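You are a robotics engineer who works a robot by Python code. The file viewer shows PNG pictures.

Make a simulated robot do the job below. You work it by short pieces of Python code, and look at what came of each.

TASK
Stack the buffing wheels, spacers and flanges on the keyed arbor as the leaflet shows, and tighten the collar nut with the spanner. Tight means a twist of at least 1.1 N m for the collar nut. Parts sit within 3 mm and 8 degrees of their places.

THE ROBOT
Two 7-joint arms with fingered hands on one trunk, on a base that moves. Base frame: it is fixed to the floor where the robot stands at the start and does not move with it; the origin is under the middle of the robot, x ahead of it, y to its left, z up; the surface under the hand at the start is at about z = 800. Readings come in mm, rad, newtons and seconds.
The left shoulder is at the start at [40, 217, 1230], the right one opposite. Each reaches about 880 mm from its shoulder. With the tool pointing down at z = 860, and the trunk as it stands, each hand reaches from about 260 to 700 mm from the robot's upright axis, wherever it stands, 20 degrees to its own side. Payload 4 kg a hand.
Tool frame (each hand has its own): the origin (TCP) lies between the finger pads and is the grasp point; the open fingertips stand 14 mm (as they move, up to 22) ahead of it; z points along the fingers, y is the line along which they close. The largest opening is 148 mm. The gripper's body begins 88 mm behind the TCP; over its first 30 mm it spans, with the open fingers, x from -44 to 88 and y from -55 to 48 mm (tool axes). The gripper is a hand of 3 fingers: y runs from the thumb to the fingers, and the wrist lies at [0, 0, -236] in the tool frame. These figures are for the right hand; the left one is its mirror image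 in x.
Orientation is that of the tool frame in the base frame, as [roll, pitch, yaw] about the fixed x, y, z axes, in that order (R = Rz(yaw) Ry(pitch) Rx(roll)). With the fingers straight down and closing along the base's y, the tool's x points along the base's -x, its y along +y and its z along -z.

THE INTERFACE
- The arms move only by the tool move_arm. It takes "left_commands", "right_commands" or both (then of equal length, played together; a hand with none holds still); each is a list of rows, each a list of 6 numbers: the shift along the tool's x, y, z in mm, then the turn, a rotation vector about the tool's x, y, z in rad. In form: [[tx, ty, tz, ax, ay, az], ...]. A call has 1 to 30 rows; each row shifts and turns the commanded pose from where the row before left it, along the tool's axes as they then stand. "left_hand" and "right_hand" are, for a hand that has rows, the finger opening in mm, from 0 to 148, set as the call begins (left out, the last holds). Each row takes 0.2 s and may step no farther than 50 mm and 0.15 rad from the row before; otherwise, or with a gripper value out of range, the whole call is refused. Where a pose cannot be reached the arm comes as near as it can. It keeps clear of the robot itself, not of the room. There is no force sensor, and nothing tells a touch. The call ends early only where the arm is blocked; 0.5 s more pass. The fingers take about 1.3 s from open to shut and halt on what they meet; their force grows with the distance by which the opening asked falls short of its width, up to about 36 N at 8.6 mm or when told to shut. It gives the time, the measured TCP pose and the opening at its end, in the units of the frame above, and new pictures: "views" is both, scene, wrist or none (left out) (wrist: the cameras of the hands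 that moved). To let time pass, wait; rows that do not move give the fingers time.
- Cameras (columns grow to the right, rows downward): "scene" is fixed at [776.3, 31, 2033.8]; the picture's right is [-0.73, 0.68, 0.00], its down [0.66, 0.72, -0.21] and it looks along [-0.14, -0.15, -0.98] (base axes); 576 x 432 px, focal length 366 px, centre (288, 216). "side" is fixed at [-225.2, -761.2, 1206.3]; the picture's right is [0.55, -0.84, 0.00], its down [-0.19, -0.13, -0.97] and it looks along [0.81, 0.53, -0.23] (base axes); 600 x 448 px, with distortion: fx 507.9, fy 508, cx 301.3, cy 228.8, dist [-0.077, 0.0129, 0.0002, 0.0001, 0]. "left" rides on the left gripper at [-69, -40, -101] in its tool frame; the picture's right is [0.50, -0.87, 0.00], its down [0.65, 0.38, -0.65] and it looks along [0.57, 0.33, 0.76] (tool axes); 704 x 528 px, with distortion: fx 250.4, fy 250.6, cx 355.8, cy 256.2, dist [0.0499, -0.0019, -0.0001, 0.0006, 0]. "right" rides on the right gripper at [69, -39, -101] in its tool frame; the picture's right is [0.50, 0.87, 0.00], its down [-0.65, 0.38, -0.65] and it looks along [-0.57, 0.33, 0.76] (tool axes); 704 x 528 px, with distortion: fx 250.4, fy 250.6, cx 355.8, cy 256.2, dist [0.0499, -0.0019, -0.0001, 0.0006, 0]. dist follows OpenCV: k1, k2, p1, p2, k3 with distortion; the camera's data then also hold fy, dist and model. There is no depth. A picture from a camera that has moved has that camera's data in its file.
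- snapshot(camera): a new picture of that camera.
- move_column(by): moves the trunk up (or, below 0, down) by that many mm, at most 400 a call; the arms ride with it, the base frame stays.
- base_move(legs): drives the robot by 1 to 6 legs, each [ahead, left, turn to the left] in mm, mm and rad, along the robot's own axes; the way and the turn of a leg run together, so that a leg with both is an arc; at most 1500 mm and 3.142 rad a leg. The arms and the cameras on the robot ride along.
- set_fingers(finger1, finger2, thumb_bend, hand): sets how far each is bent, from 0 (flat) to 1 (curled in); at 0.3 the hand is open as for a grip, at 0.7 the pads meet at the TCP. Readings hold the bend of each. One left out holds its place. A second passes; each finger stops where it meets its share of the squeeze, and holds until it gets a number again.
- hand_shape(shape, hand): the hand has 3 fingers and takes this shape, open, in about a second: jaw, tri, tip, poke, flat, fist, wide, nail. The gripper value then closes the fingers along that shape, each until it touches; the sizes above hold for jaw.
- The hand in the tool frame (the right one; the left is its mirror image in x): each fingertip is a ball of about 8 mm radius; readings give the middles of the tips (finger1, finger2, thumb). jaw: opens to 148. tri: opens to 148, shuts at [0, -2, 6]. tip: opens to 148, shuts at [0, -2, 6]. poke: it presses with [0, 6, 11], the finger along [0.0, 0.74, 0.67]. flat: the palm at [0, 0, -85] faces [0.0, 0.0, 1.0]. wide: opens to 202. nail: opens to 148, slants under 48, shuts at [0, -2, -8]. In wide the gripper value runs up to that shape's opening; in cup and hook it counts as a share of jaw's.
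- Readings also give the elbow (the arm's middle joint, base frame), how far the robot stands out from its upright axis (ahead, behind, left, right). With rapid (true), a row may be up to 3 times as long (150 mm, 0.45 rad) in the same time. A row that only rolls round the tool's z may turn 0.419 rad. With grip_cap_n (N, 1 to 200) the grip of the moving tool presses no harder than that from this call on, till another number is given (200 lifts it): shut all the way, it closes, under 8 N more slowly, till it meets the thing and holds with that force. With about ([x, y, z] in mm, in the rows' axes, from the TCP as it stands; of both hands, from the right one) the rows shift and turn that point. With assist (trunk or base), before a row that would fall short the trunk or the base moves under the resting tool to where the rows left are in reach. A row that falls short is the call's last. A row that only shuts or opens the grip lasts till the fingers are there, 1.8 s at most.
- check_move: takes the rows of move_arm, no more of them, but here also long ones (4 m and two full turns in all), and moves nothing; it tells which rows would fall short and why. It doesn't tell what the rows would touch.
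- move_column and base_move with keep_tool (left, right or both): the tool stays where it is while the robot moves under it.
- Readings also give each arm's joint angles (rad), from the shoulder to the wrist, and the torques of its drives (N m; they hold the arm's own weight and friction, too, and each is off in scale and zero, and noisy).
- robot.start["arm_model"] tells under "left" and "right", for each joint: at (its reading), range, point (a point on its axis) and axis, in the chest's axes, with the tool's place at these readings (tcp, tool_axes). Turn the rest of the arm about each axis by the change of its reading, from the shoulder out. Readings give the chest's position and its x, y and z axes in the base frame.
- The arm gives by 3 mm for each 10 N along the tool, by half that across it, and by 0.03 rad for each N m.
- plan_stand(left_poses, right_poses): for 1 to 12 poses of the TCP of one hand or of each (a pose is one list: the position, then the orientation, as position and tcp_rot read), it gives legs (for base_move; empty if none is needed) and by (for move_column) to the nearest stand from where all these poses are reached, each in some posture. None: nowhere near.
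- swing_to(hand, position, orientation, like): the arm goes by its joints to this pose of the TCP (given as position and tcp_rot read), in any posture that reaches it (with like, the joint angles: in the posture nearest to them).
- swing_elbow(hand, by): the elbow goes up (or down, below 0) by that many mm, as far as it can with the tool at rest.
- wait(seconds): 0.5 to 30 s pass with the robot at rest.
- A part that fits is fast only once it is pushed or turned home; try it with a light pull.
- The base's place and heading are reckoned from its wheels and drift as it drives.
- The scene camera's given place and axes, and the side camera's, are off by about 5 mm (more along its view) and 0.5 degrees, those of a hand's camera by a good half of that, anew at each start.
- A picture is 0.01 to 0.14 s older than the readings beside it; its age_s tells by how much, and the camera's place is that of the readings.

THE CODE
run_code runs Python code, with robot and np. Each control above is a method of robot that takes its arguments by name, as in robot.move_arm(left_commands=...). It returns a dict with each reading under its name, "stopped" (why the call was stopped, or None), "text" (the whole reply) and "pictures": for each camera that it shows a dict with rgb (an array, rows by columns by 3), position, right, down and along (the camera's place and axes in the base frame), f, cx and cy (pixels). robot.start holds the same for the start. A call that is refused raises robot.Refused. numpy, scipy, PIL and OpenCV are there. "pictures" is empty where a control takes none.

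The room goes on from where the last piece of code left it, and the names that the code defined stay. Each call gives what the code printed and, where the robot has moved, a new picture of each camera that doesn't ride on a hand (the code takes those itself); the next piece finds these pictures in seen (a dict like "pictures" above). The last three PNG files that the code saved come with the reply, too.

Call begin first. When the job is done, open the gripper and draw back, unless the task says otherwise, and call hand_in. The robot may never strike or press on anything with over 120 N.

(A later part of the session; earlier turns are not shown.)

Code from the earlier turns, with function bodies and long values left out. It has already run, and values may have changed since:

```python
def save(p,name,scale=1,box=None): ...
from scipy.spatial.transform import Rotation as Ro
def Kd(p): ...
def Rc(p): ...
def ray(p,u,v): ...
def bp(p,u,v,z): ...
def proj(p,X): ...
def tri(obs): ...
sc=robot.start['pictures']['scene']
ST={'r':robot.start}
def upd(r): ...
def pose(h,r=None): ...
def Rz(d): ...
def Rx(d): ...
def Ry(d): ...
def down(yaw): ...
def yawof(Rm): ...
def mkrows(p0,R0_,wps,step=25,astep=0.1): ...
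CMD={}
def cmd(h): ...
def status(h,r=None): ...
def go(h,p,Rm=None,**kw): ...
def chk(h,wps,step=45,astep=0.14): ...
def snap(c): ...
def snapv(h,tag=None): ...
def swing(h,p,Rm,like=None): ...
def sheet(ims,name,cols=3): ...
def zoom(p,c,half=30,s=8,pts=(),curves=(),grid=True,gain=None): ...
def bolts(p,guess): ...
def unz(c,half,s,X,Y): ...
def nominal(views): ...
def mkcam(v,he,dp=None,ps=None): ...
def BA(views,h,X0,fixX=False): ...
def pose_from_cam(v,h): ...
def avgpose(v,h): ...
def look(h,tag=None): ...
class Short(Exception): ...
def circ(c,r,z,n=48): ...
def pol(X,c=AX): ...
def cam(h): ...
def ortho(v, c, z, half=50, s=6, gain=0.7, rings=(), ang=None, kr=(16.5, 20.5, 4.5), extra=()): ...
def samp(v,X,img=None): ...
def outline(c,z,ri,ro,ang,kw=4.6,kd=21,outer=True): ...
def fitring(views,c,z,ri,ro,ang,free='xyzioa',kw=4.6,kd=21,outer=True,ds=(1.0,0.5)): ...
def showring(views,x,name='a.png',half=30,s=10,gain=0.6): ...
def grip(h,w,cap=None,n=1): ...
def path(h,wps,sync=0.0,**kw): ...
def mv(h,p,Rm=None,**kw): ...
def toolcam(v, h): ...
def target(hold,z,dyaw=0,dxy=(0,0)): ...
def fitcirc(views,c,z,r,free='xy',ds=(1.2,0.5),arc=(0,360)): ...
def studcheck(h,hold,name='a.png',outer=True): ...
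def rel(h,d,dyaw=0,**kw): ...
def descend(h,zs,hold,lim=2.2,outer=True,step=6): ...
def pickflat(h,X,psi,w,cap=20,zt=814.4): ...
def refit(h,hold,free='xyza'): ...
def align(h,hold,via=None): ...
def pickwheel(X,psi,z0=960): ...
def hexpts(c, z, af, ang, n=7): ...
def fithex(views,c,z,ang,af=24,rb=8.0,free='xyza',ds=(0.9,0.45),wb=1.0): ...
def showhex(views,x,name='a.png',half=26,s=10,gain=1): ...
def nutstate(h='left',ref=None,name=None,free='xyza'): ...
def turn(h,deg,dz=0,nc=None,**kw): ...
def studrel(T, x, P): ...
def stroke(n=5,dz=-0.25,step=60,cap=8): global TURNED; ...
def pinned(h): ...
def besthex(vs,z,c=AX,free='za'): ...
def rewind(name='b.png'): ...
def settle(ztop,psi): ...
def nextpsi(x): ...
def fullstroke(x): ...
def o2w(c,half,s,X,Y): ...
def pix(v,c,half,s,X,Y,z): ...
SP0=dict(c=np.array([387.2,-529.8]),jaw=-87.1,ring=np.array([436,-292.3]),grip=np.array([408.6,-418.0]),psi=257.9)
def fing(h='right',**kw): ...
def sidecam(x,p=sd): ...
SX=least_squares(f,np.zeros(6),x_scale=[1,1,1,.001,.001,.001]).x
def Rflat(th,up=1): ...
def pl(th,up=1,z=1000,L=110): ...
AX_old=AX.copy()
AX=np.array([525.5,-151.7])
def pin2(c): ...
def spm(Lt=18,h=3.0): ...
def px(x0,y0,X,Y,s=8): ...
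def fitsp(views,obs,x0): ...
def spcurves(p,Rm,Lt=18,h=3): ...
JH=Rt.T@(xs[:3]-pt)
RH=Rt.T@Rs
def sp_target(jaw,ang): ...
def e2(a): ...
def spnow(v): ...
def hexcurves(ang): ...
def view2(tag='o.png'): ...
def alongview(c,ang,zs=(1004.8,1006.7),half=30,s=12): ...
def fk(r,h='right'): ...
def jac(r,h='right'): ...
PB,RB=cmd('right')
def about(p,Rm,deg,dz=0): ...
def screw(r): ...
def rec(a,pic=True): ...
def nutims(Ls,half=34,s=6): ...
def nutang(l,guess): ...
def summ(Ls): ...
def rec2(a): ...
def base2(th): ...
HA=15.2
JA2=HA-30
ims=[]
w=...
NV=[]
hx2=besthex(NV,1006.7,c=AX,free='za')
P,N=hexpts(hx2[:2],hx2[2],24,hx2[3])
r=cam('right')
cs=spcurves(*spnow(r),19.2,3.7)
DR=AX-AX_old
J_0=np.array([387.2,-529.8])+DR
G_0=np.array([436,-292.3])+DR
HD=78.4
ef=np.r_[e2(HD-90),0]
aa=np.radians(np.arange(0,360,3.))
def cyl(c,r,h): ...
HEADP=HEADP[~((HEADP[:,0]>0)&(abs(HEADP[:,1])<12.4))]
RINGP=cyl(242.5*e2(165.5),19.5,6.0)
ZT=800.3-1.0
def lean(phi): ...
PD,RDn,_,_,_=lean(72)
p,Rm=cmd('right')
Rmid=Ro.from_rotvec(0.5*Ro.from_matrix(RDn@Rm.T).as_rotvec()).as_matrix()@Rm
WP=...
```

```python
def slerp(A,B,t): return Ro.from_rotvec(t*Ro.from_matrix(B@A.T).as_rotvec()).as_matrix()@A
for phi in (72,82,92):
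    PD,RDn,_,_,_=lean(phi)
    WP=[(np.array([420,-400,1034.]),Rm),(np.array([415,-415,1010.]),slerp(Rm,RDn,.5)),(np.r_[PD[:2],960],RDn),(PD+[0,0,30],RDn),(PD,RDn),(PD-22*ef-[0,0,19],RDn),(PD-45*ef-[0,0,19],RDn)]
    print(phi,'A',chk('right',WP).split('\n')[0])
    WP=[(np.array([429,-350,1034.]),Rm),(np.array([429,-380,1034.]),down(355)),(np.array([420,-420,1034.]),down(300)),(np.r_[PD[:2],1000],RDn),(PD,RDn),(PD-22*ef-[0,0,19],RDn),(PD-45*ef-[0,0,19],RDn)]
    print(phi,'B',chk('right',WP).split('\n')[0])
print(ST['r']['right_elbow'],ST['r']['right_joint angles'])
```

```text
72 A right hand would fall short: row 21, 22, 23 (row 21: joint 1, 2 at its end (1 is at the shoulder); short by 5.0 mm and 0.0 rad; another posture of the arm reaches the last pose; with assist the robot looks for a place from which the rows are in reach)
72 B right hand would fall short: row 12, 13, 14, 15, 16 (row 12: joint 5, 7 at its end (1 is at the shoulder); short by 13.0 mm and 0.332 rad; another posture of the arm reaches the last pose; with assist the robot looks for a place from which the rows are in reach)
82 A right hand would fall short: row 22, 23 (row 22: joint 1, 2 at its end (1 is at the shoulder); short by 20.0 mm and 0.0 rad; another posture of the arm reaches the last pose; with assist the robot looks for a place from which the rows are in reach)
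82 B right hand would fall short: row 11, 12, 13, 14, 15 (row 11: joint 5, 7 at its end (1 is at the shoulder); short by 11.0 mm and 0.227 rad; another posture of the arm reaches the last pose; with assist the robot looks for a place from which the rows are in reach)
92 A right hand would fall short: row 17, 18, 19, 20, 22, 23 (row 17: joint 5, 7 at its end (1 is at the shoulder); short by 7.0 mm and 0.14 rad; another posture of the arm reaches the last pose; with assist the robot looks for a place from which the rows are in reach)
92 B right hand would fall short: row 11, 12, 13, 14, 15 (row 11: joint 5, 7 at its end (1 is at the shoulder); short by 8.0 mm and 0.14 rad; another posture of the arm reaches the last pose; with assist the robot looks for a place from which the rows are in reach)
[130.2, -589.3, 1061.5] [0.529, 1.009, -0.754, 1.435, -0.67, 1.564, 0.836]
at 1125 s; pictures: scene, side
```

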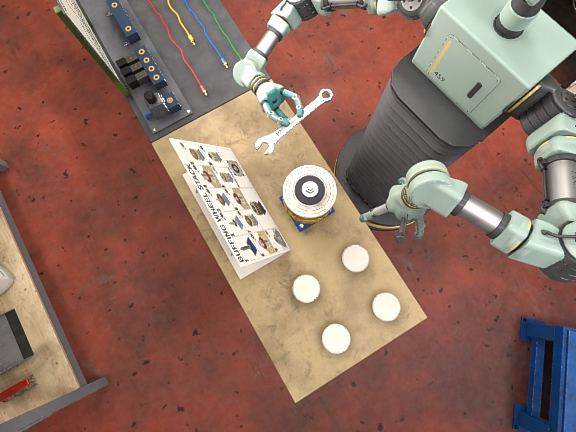

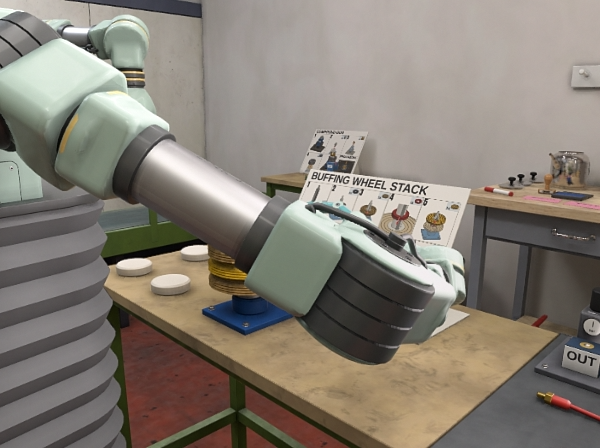

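```python
for phi in (65,72,82):
  for yw in (-70,-96):
    PD,RDn,_,_,_=lean(phi)
    R1=Rz(yw)@Rm
    WP=[(np.array([430,-400,1034.]),Rm),(np.array([440,-420,1034.]),R1),(np.r_[PD[:2],960],RDn),(PD,RDn),(PD-22*ef-[0,0,19],RDn),(PD-45*ef-[0,0,19],RDn)]
    print(phi,yw,chk('right',WP).split('\n')[0])
```

```text
65 -70 every row is in reach
65 -96 right hand would fall short: row 18, 19, 20, 21 (row 18: joint 4 at its end (1 is at the shoulder); short by 6.0 mm and 0.087 rad; another posture of the arm reaches the last pose; with assist the robot looks for a place from which the rows are in reach)
72 -70 every row is in reach
72 -96 right hand would fall short: row 18, 19, 20, 21 (row 18: joint 4 at its end (1 is at the shoulder); short by 8.0 mm and 0.14 rad; another posture of the arm reaches the last pose; with assist the robot looks for a place from which the rows are in reach)
82 -70 every row is in reach
82 -96 right hand would fall short: row 18, 19, 20, 21 (row 18: joint 4 at its end (1 is at the shoulder); short by 5.0 mm and 0.105 rad; another posture of the arm reaches the last pose; with assist the robot looks for a place from which the rows are in reach)
at 1125 s; pictures: scene, side
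```

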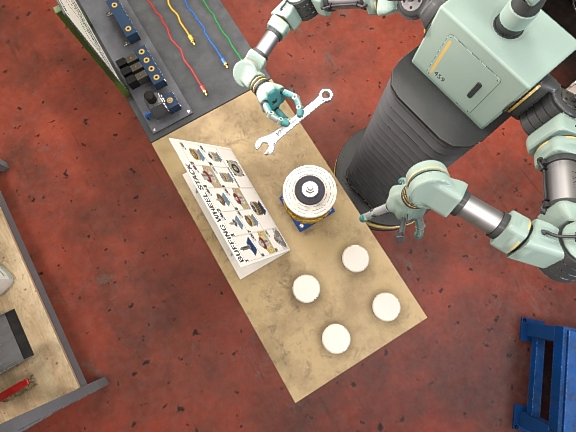

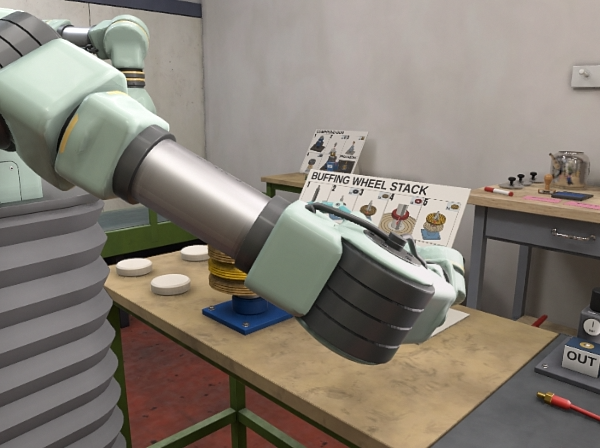

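```python
PD,RDn,_,_,_=lean(72); R1=Rz(-70)@Rm
path('right',[(np.array([430,-400,1034.]),Rm),(np.array([440,-420,1034.]),R1)],step=15,astep=0.06,sync=.4)
print(ST['r']['right_elbow'])
print(chk('right',[(np.r_[PD[:2],960],RDn),(PD,RDn),(PD-22*ef-[0,0,19],RDn),(PD-45*ef-[0,0,19],RDn)]))
```

```text
right t=1131.2 p=[ 439.1 -418.8 1034.2] yaw=-75.3 tilt=100.9 w=13.3 q=[-0.365, 0.709, 0.134, 2.168, 0.475, 0.021, 0.225] stop=None
   err [-0.9  1.2  0.2] [-0.   -0.12 -0.04]
[-59.8, -519.8, 965.4]
every row is in reach
right fingertips at the last pose, as now bent (base frame): [[401.0, -394.0, 811.0], [392.0, -436.0, 815.0], [381.0, -413.0, 807.0]]
at 1131 s; pictures: scene, side
```

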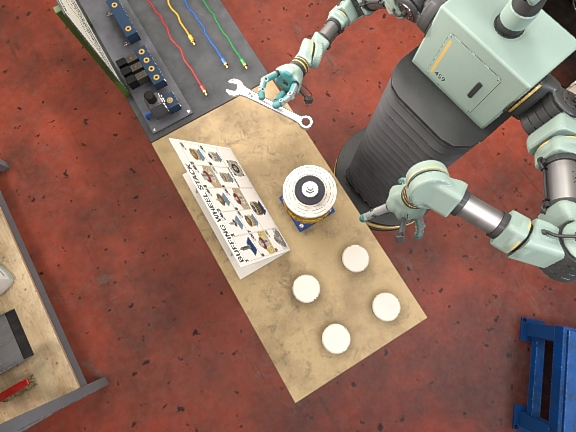

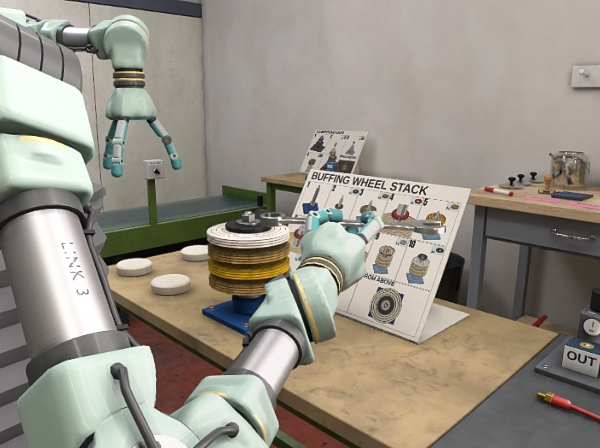

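```python
path('right',[(np.r_[PD[:2],960],RDn)],step=12,astep=0.05,sync=.4)
path('right',[(PD+[0,0,30],RDn)],step=12,sync=.4)
print(ST['r']['right_elbow'],ST['r']['right_fingertips'],ST['r']['right_joint torques'])
r=cam('right'); pj,Rj=spnow(r); cs=spcurves(pj,Rj,19.2,3.7)+[pj+HEADP@Rj.T,pj+RINGP@Rj.T]
s=sidecam(SX,snap('side'))
mid=proj(s,pose('right')[0])[0]
zoom(s,mid,(150,70),5,curves=[proj(s,k[::4]-np.r_[DR,0]) for k in cs[2:]]).save('s.png')
zoom(r,(400,200),(200,200),3,curves=[proj(r,k[::2]) for k in cs[:5]]).save('r.png')
```

```text
right t=1137.4 p=[ 426.7 -421.4  961.5] yaw=-100.8 tilt=29.2 w=13.0 q=[0.524, 0.888, -0.443, 2.34, 1.655, -2.433, 1.864] stop=None
   err [ 0.3 -0.2  1.5] [-0.15 -0.02 -0.  ]
right t=1139.6 p=[ 427.2 -421.4  861.3] yaw=-100.8 tilt=29.2 w=13.0 q=[0.218, 0.721, -0.33, 2.204, 1.148, -2.114, 1.445] stop=None
   err [ 0.8  -0.2   1.39] [-0.15 -0.02 -0.  ]
[97.8, -522.8, 963.7] [[22.1, 12.2, 6.0], [-20.9, 11.9, 5.1], [0.3, -6.2, 3.1]] [11.58, 8.85, 4.66, 5.32, -0.75, 0.22, -0.06]
at 1140 s; pictures: scene, side, s.png, r.png
```

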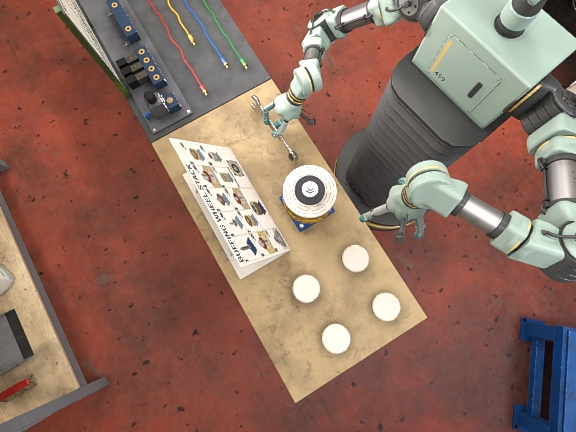

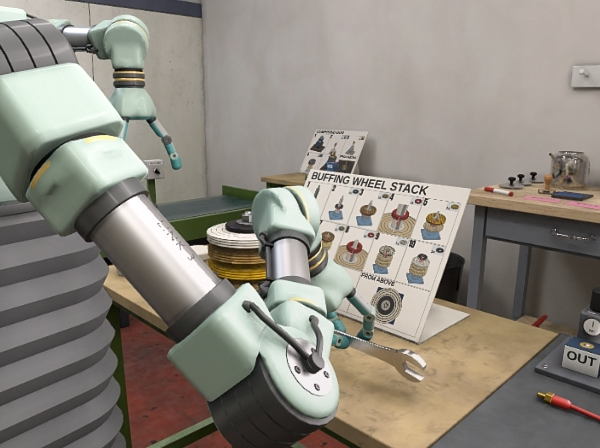

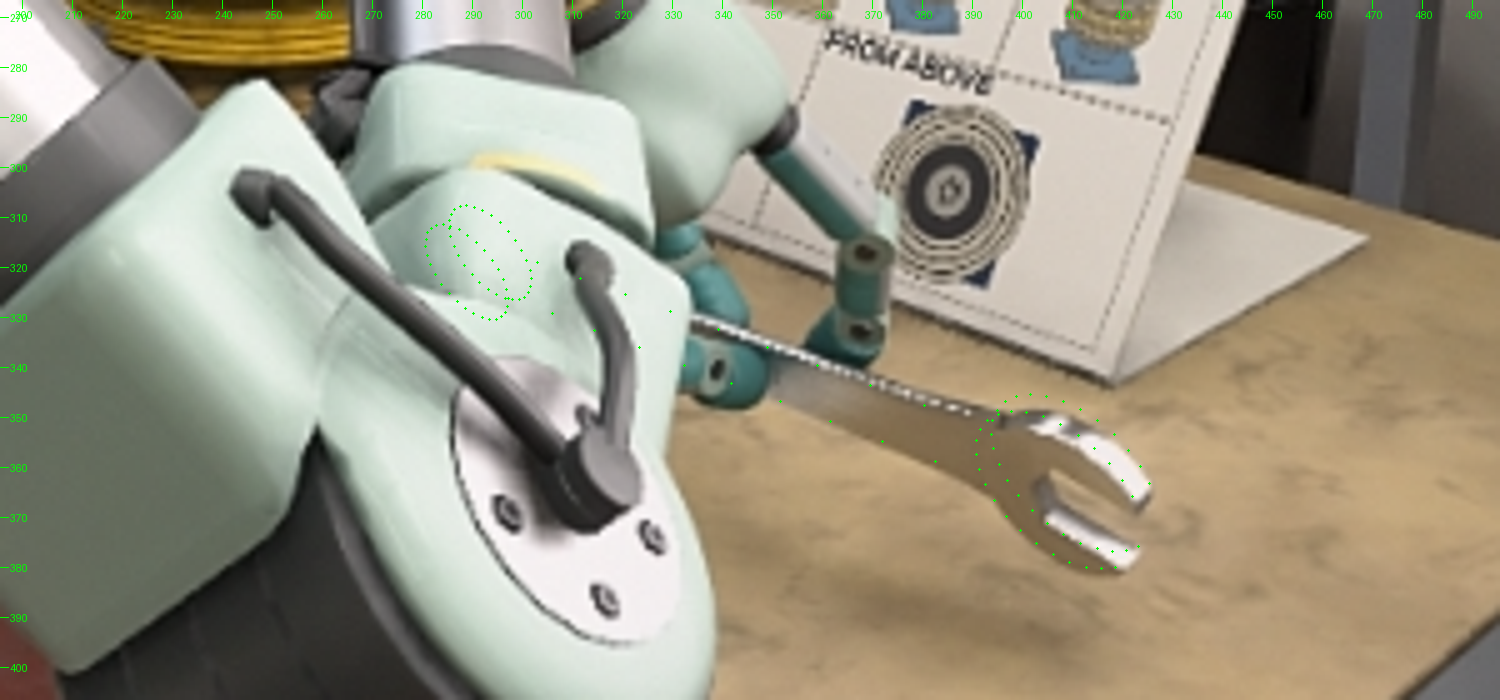

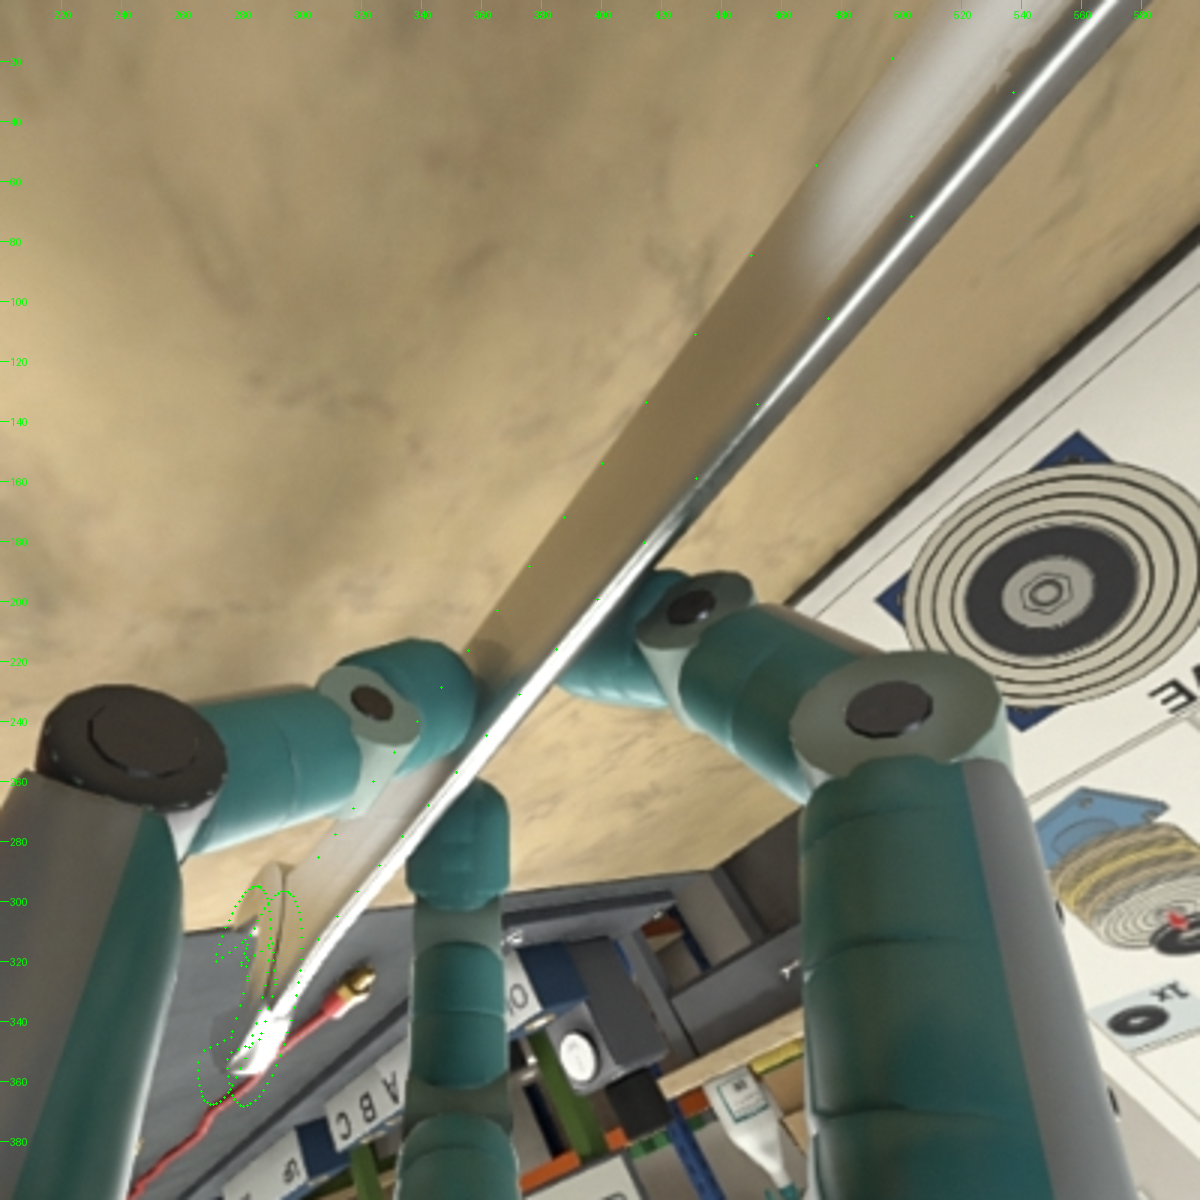

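```python
JH0,RH0=JH.copy(),RH.copy()
n=RH[:,2]; Q=Ro.from_rotvec(n*np.radians(2.0)).as_matrix(); piv=np.array([30,0,7.])
JH=piv+Q@(JH-piv)+[2,0,0]; RH=Q@RH; print(JH0,JH)
PD,RDn,_,_,_=lean(72); print(PD)
ims=[]; sims=[]
mv('right',PD+[0,0,12],RDn,step=5,quiet=True)
for dz in (7,4,1.5,-0.5):
    go('right',PD+[0,0,dz],RDn,step=1.5,quiet=True)
    r=cam('right'); print(dz,r['pose'][0],ST['r']['right_fingertips'],ST['r']['right_joint torques'])
    pj,Rj=spnow(r); cs=spcurves(pj,Rj,19.2,3.7)+[pj+HEADP@Rj.T]
    ims.append(zoom(r,(400,190),(190,190),2,curves=[proj(r,k[::2]) for k in cs[:5]]))
    s=snap('side'); sims.append(zoom(s,(385,372),(62,40),6))
sheet(ims,'r.png',2); sheet(sims,'s.png',2)
```

```text
[-116.45   -0.76   14.  ] [-114.12   -1.72   19.02]
[ 425.72 -422.75  831.09]
7 [ 424.47 -422.76  838.69] [[22.1, 12.2, 6.0], [-20.9, 11.9, 5.1], [0.3, -6.2, 3.1]] [11.65, 9.21, 4.4, 5.71, -0.72, 0.11, -0.03]
4 [ 425.89 -423.21  833.97] [[21.7, 11.0, 6.0], [-20.9, 11.9, 5.1], [0.3, -6.2, 3.1]] [11.8, 9.02, 4.7, 5.46, -0.69, 0.13, -0.04]
1.5 [ 425.31 -423.76  831.39] [[21.7, 11.0, 6.0], [-20.9, 11.9, 5.1], [0.3, -6.2, 3.1]] [11.58, 9.6, 4.29, 5.07, -0.6, 0.15, 0.05]
-0.5 [ 425.31 -424.09  831.25] [[21.7, 11.0, 6.0], [-20.9, 11.9, 5.1], [0.3, -6.2, 3.1]] [10.29, 8.0, 3.36, 4.86, -0.04, 0.52, 0.02]
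at 1148 s; pictures: scene, side, r.png, s.png
```

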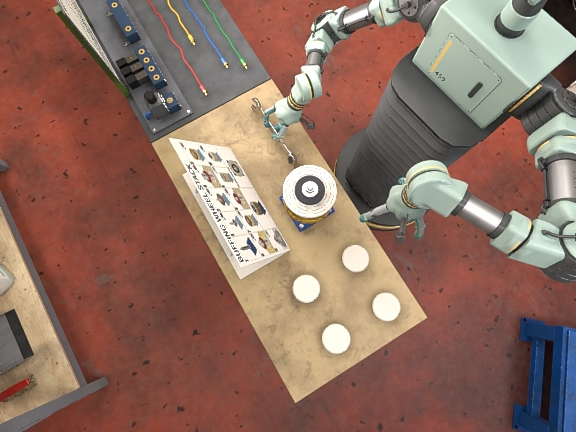

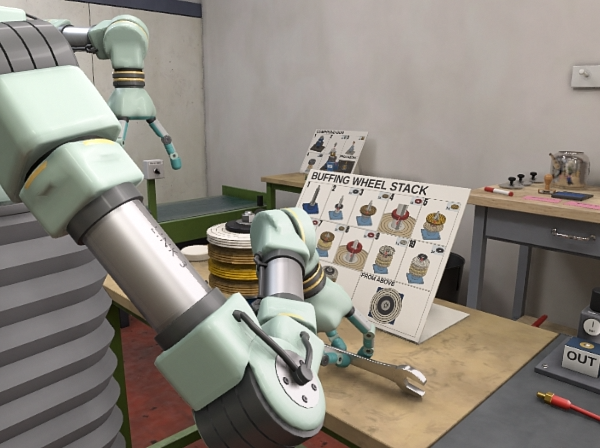

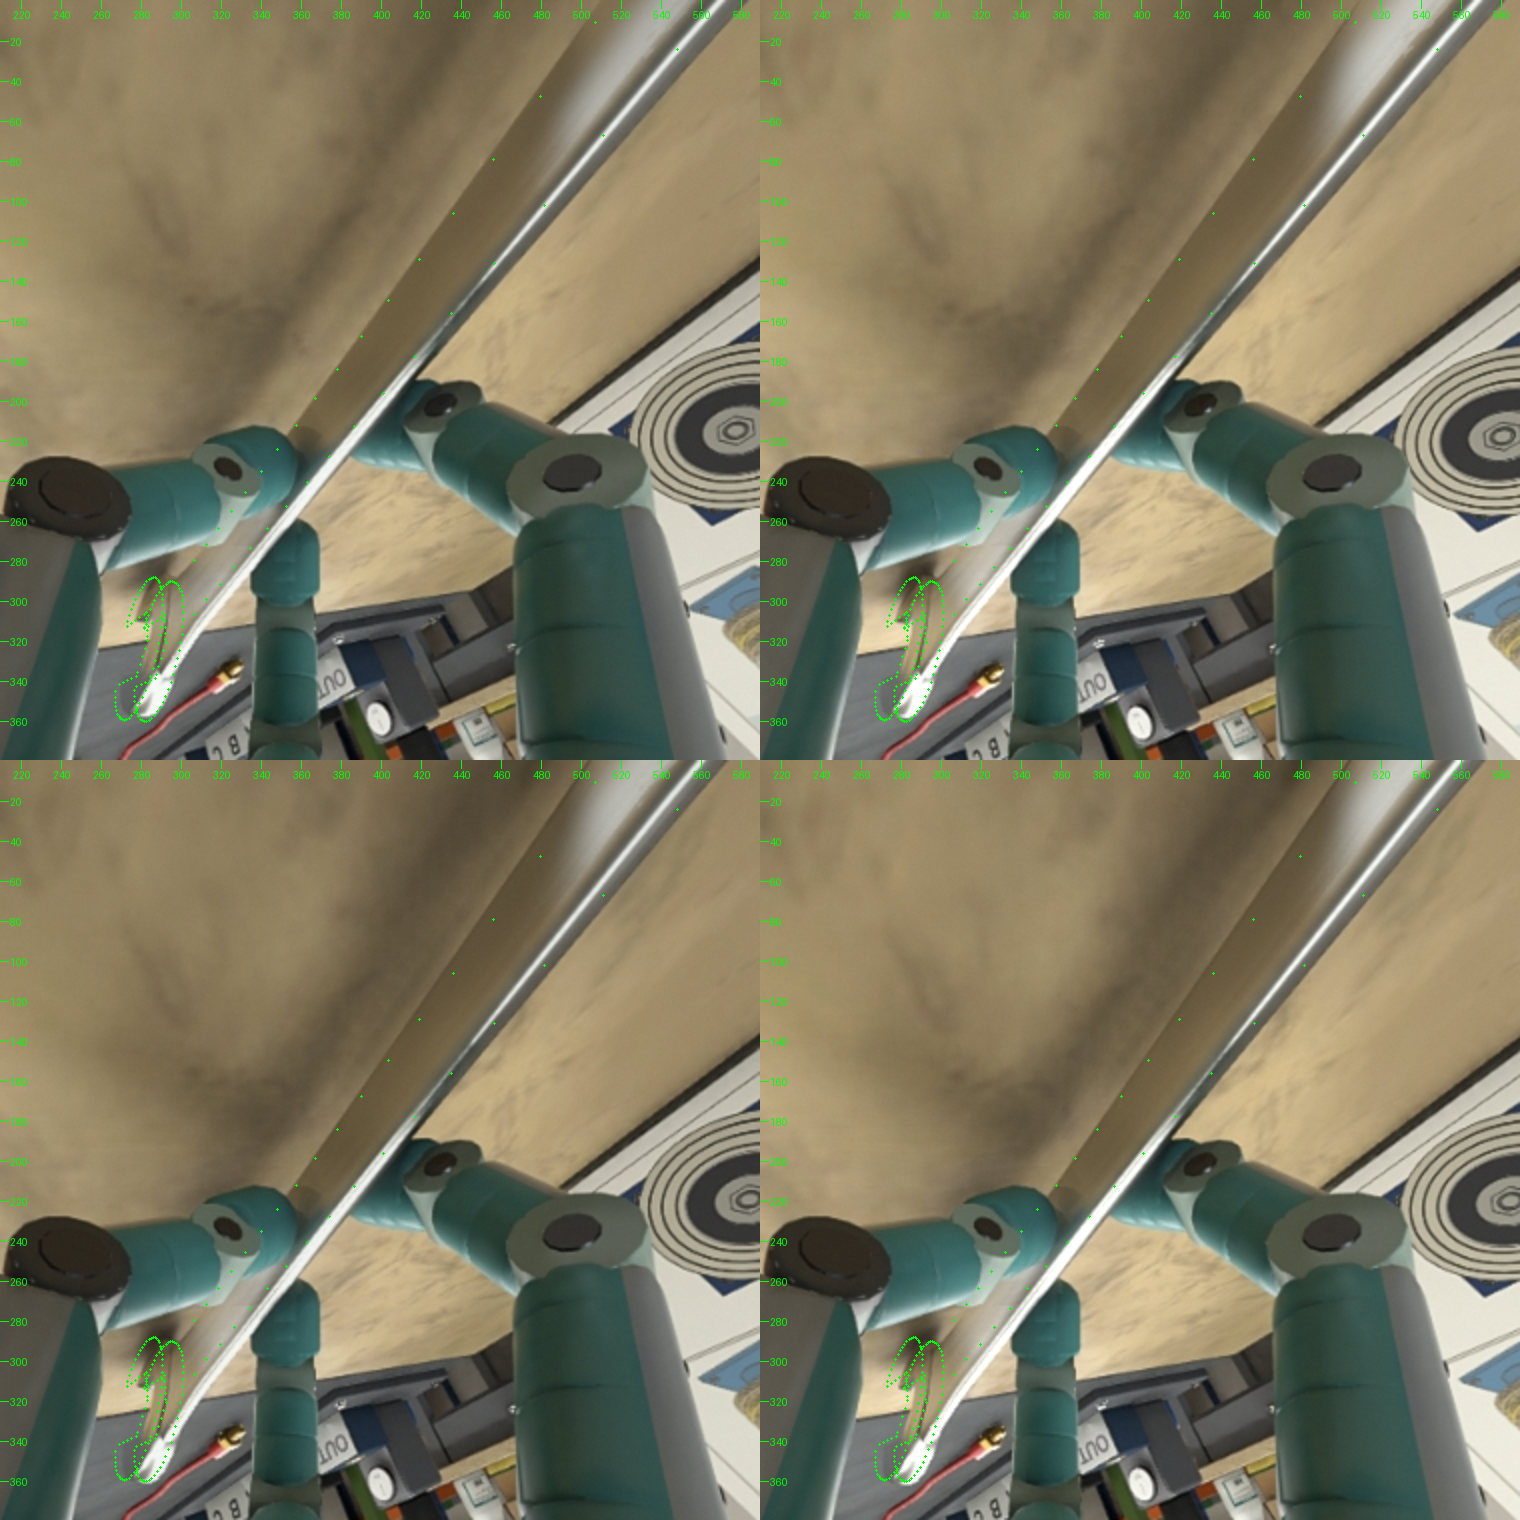

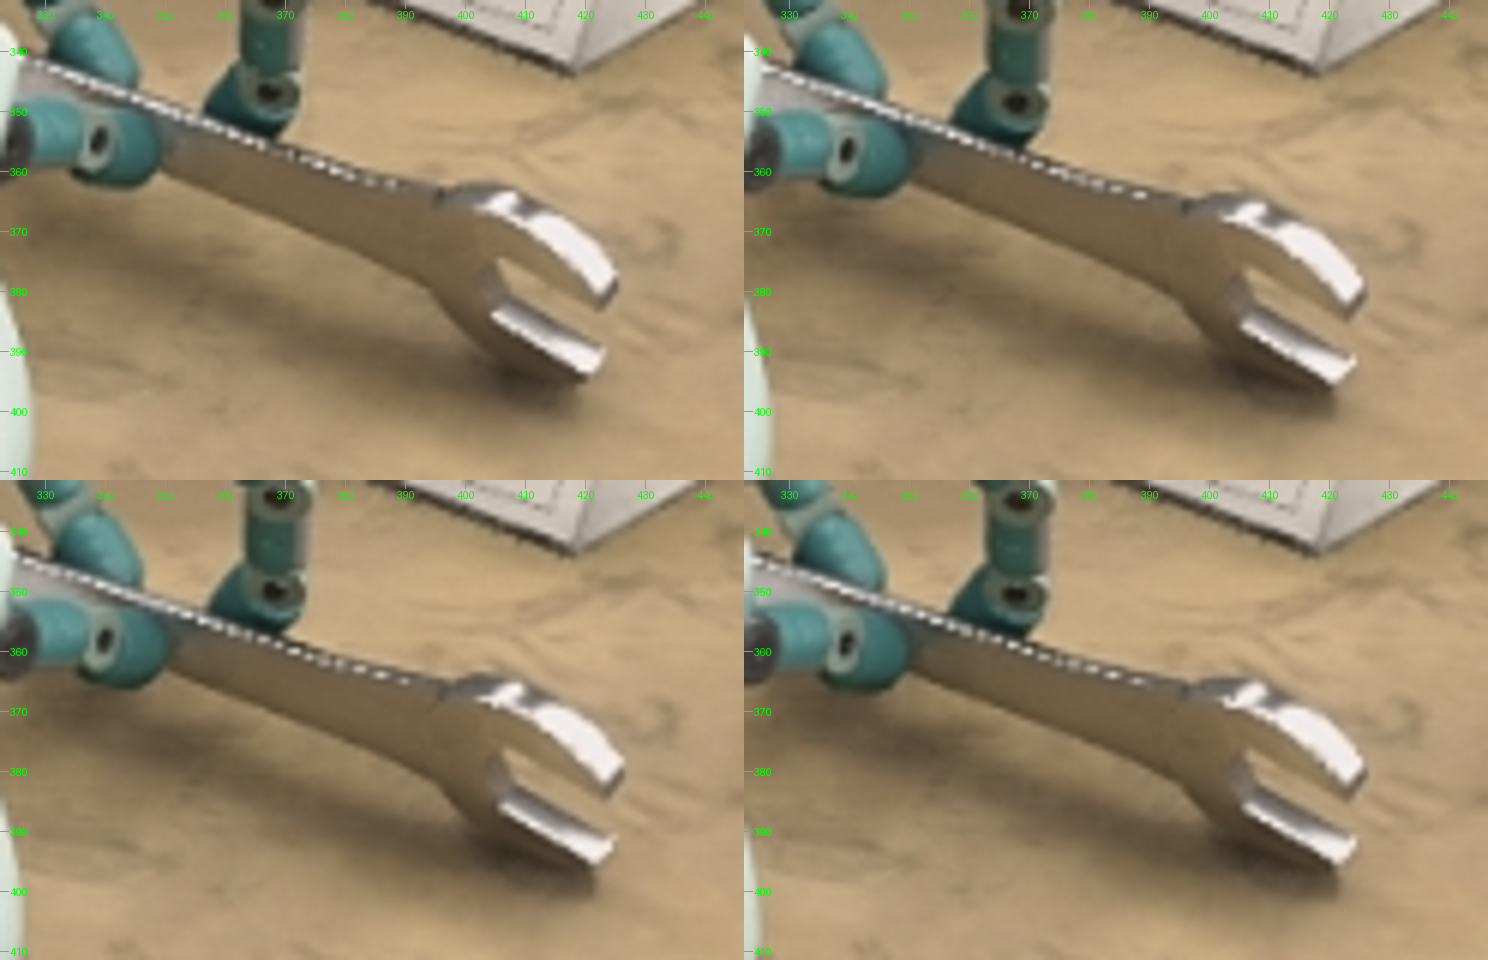

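```python
wps=[(lean(f)[0]+[0,0,0.5],lean(f)[1]) for f in (68,64,60,56)]
print(chk('right',wps))
path('right',wps,step=3,astep=0.03)
print(ST['r']['right_fingertips'],ST['r']['right_bend'],ST['r']['right_joint torques'],ST['r']['right_elbow'])
s1=snap('side'); r1=cam('right')
tb=ST['r']['right_bend'][2]
fing(finger1=0.57,finger2=0.57,thumb_bend=tb-0.01)
s2=snap('side'); r2=cam('right')
sheet([zoom(s,(375,365),(75,50),5) for s in (s1,s2)]+[zoom(r,(400,190),(187,190),2) for r in (r1,r2)],'s.png',2)
```

```text
every row is in reach
right fingertips at the last pose, as now bent (base frame): [[433.0, -403.0, 830.0], [424.0, -444.0, 834.0], [415.0, -422.0, 821.0]]
right t=1150.7 p=[ 416.6 -420.5  828.5] yaw=-101.1 tilt=45.4 w=12.9 q=[-0.04, 0.73, -0.38, 2.234, 0.496, -1.609, 1.325] stop=None
   err [-0.85  0.81  0.43] [-0.02 -0.17  0.51]
[[21.7, 11.0, 6.0], [-20.9, 11.9, 5.1], [0.3, -6.2, 3.1]] [0.61, 0.62, 0.69] [9.27, 9.57, 4.14, 5.85, -1.0, 0.38, -0.11] [23.7, -518.4, 954.5]
fingers {'finger1': 0.57, 'finger2': 0.57, 'thumb_bend': 0.6799999999999999} [[30.0, 16.7, 6.2], [-30.1, 16.7, 5.9], [-0.2, -10.9, 6.1]] [0.56, 0.56, 0.68] 25.2 [416.8, -420.0, 828.9]
at 1153 s; pictures: scene, side, s.png
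```

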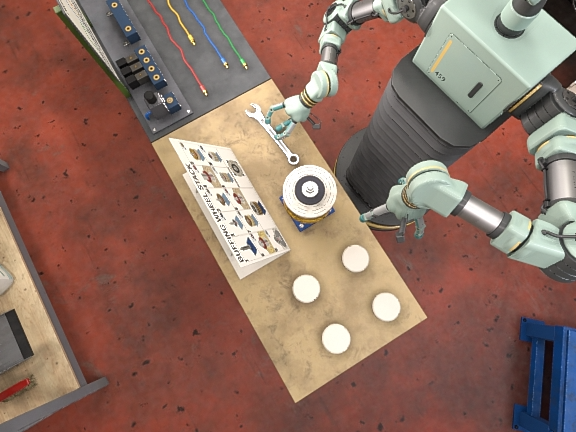

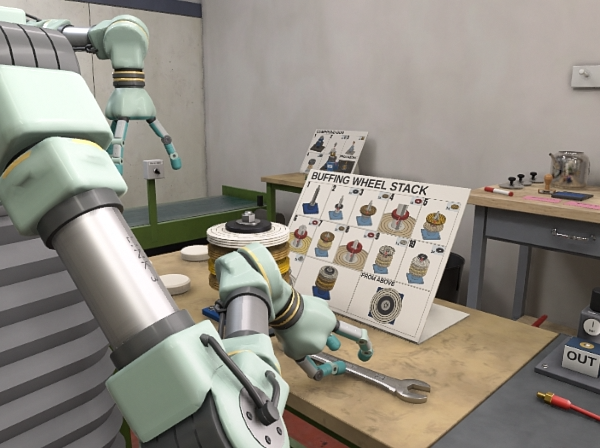

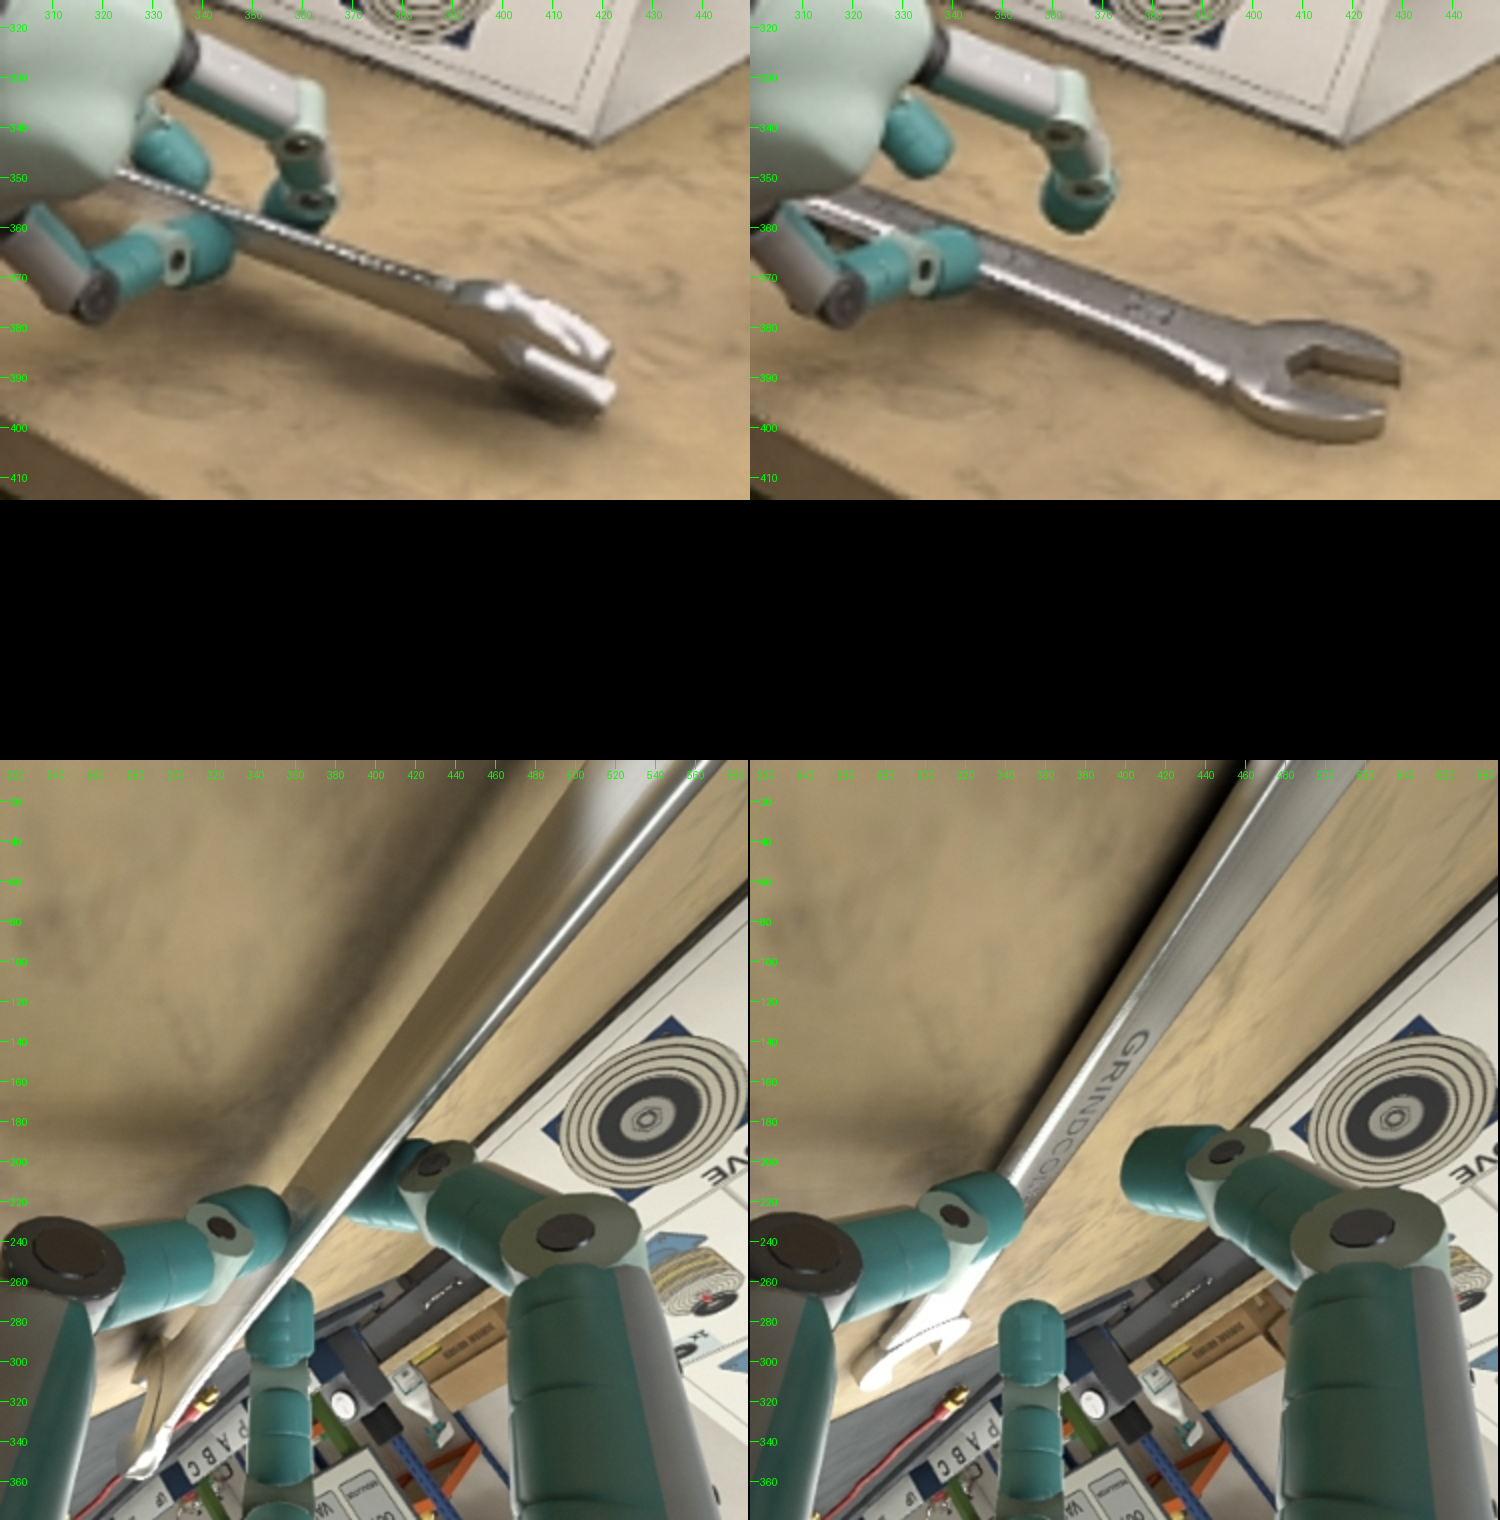

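```python
CMD.pop('right',None)
p,Rm=cmd('right')
path('right',[(p-8*ef+[0,0,12],Rm),(p-15*ef+[0,0,60],Rm)],step=6,sync=.4)
upd(robot.hand_shape(shape='jaw',hand='right'))
print(chk('right',[(np.array([380,-430,1000.]),Rm)]))
mv('right',np.array([390,-430,980.]),Rm)
n1=snap('scene'); n2=snap('side')
def blend(a,b):
    q=dict(a); q['rgb']=((a['rgb'].astype(int)+b['rgb'])//2).astype(np.uint8); return q
sheet([zoom(v,(272,135),48,5) for v in (sc,n1,blend(sc,n1))],'s.png',3)
r=cam('right'); save(r,'r.png',1.5)
```

```text
right t=1155.9 p=[ 403.9 -418.2  887.2] yaw=-101.5 tilt=45.3 w=25.5 q=[-0.009, 0.728, -0.288, 2.417, 0.714, -1.899, 1.395] stop=None
   err [ 1.89 -1.22 -1.5 ] [ 0.03  0.11 -0.47]
right hand would fall short: row 2, 3 (row 2: joint 4 at its end (1 is at the shoulder); short by 35.0 mm and 0.0 rad; the last pose is in reach with the trunk moved by 100.0 mm; with assist the robot looks for a place from which the rows are in reach)
right fingertips at the last pose, as now bent (base frame): [[428.0, -368.0, 1017.0], [395.0, -504.0, 1030.0], [329.0, -424.0, 939.0]]
right t=1158.2 p=[ 396.8 -423.8  933.7] yaw=-101.5 tilt=45.3 w=148.0 q=[0.056, 0.747, -0.204, 2.517, 0.946, -2.114, 1.478] stop=None
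   err [  6.8   6.2 -46.3] [ 0.03  0.11 -0.47]
Traceback (most recent call last):
  File "code22", line 17, in mv
    kw.setdefault('sync',0.4); return go(h,p,Rm,**kw)
                                      ~~^^^^^^^^^^^^^
  File "code3", line 51, in go
    def go(h,p,Rm=None,**kw): return path(h,[(p,Rm)],**kw)
                                     ~~~~^^^^^^^^^^^^^^^^^
  File "code22", line 7, in path
    with contextlib.redirect_stdout(buf): r=_path(h,wps,**kw)
                                            ~~~~~^^^^^^^^^^^^
  File "code15", line 17, in path
    status(h); print('   err',e,ea); CMD.pop(h,None); ST['lastcmd']=(p,Rm); raise Short(str(r['stopped']))
                                                                            ^^^^^^^^^^^^^^^^^^^^^^^^^^^^^^
Short: None
at 1158 s; pictures: scene, side
```

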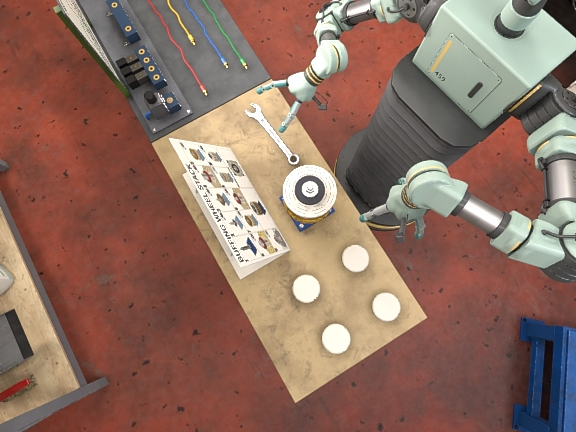

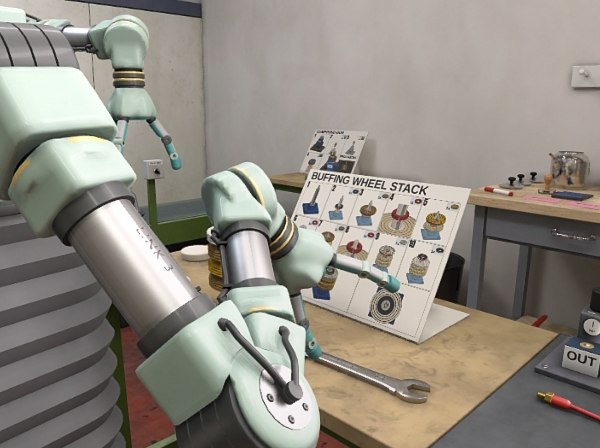

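```python
upd(robot.move_column(by=95)); CMD.clear(); status('right'); status('left')
n1=snap('scene'); n2=snap('side')
def blend(a,b):
    q=dict(a); q['rgb']=((a['rgb'].astype(int)+b['rgb'])//2).astype(np.uint8); return q
sheet([zoom(v,(272,135),48,5) for v in (sc,n1,blend(sc,n1))],'s.png',3)
sheet([zoom(v,(260,205),(180,200),2) for v in (sc,n1)],'a.png',2)
r=cam('right')
ortho(r,(J_0+G_0)/2,808,170,3,gain=0.9,extra=[J_0,G_0]+[J_0+(G_0-J_0)*t for t in np.linspace(0,1,30)]).save('r.png')
```

```text
right t=1160.0 p=[ 396.6 -424.7 1027.2] yaw=-101.5 tilt=45.3 w=148.0 q=[0.052, 0.754, -0.209, 2.517, 0.942, -2.108, 1.484] stop=None
left t=1160.0 p=[ 429.8   59.2 1192.2] yaw=59.9 tilt=0.1 w=147.4 q=[1.96, 0.632, -1.751, 1.986, -1.833, 1.806, 0.271] stop=None
at 1160 s; pictures: scene, side, s.png, a.png, r.png
```

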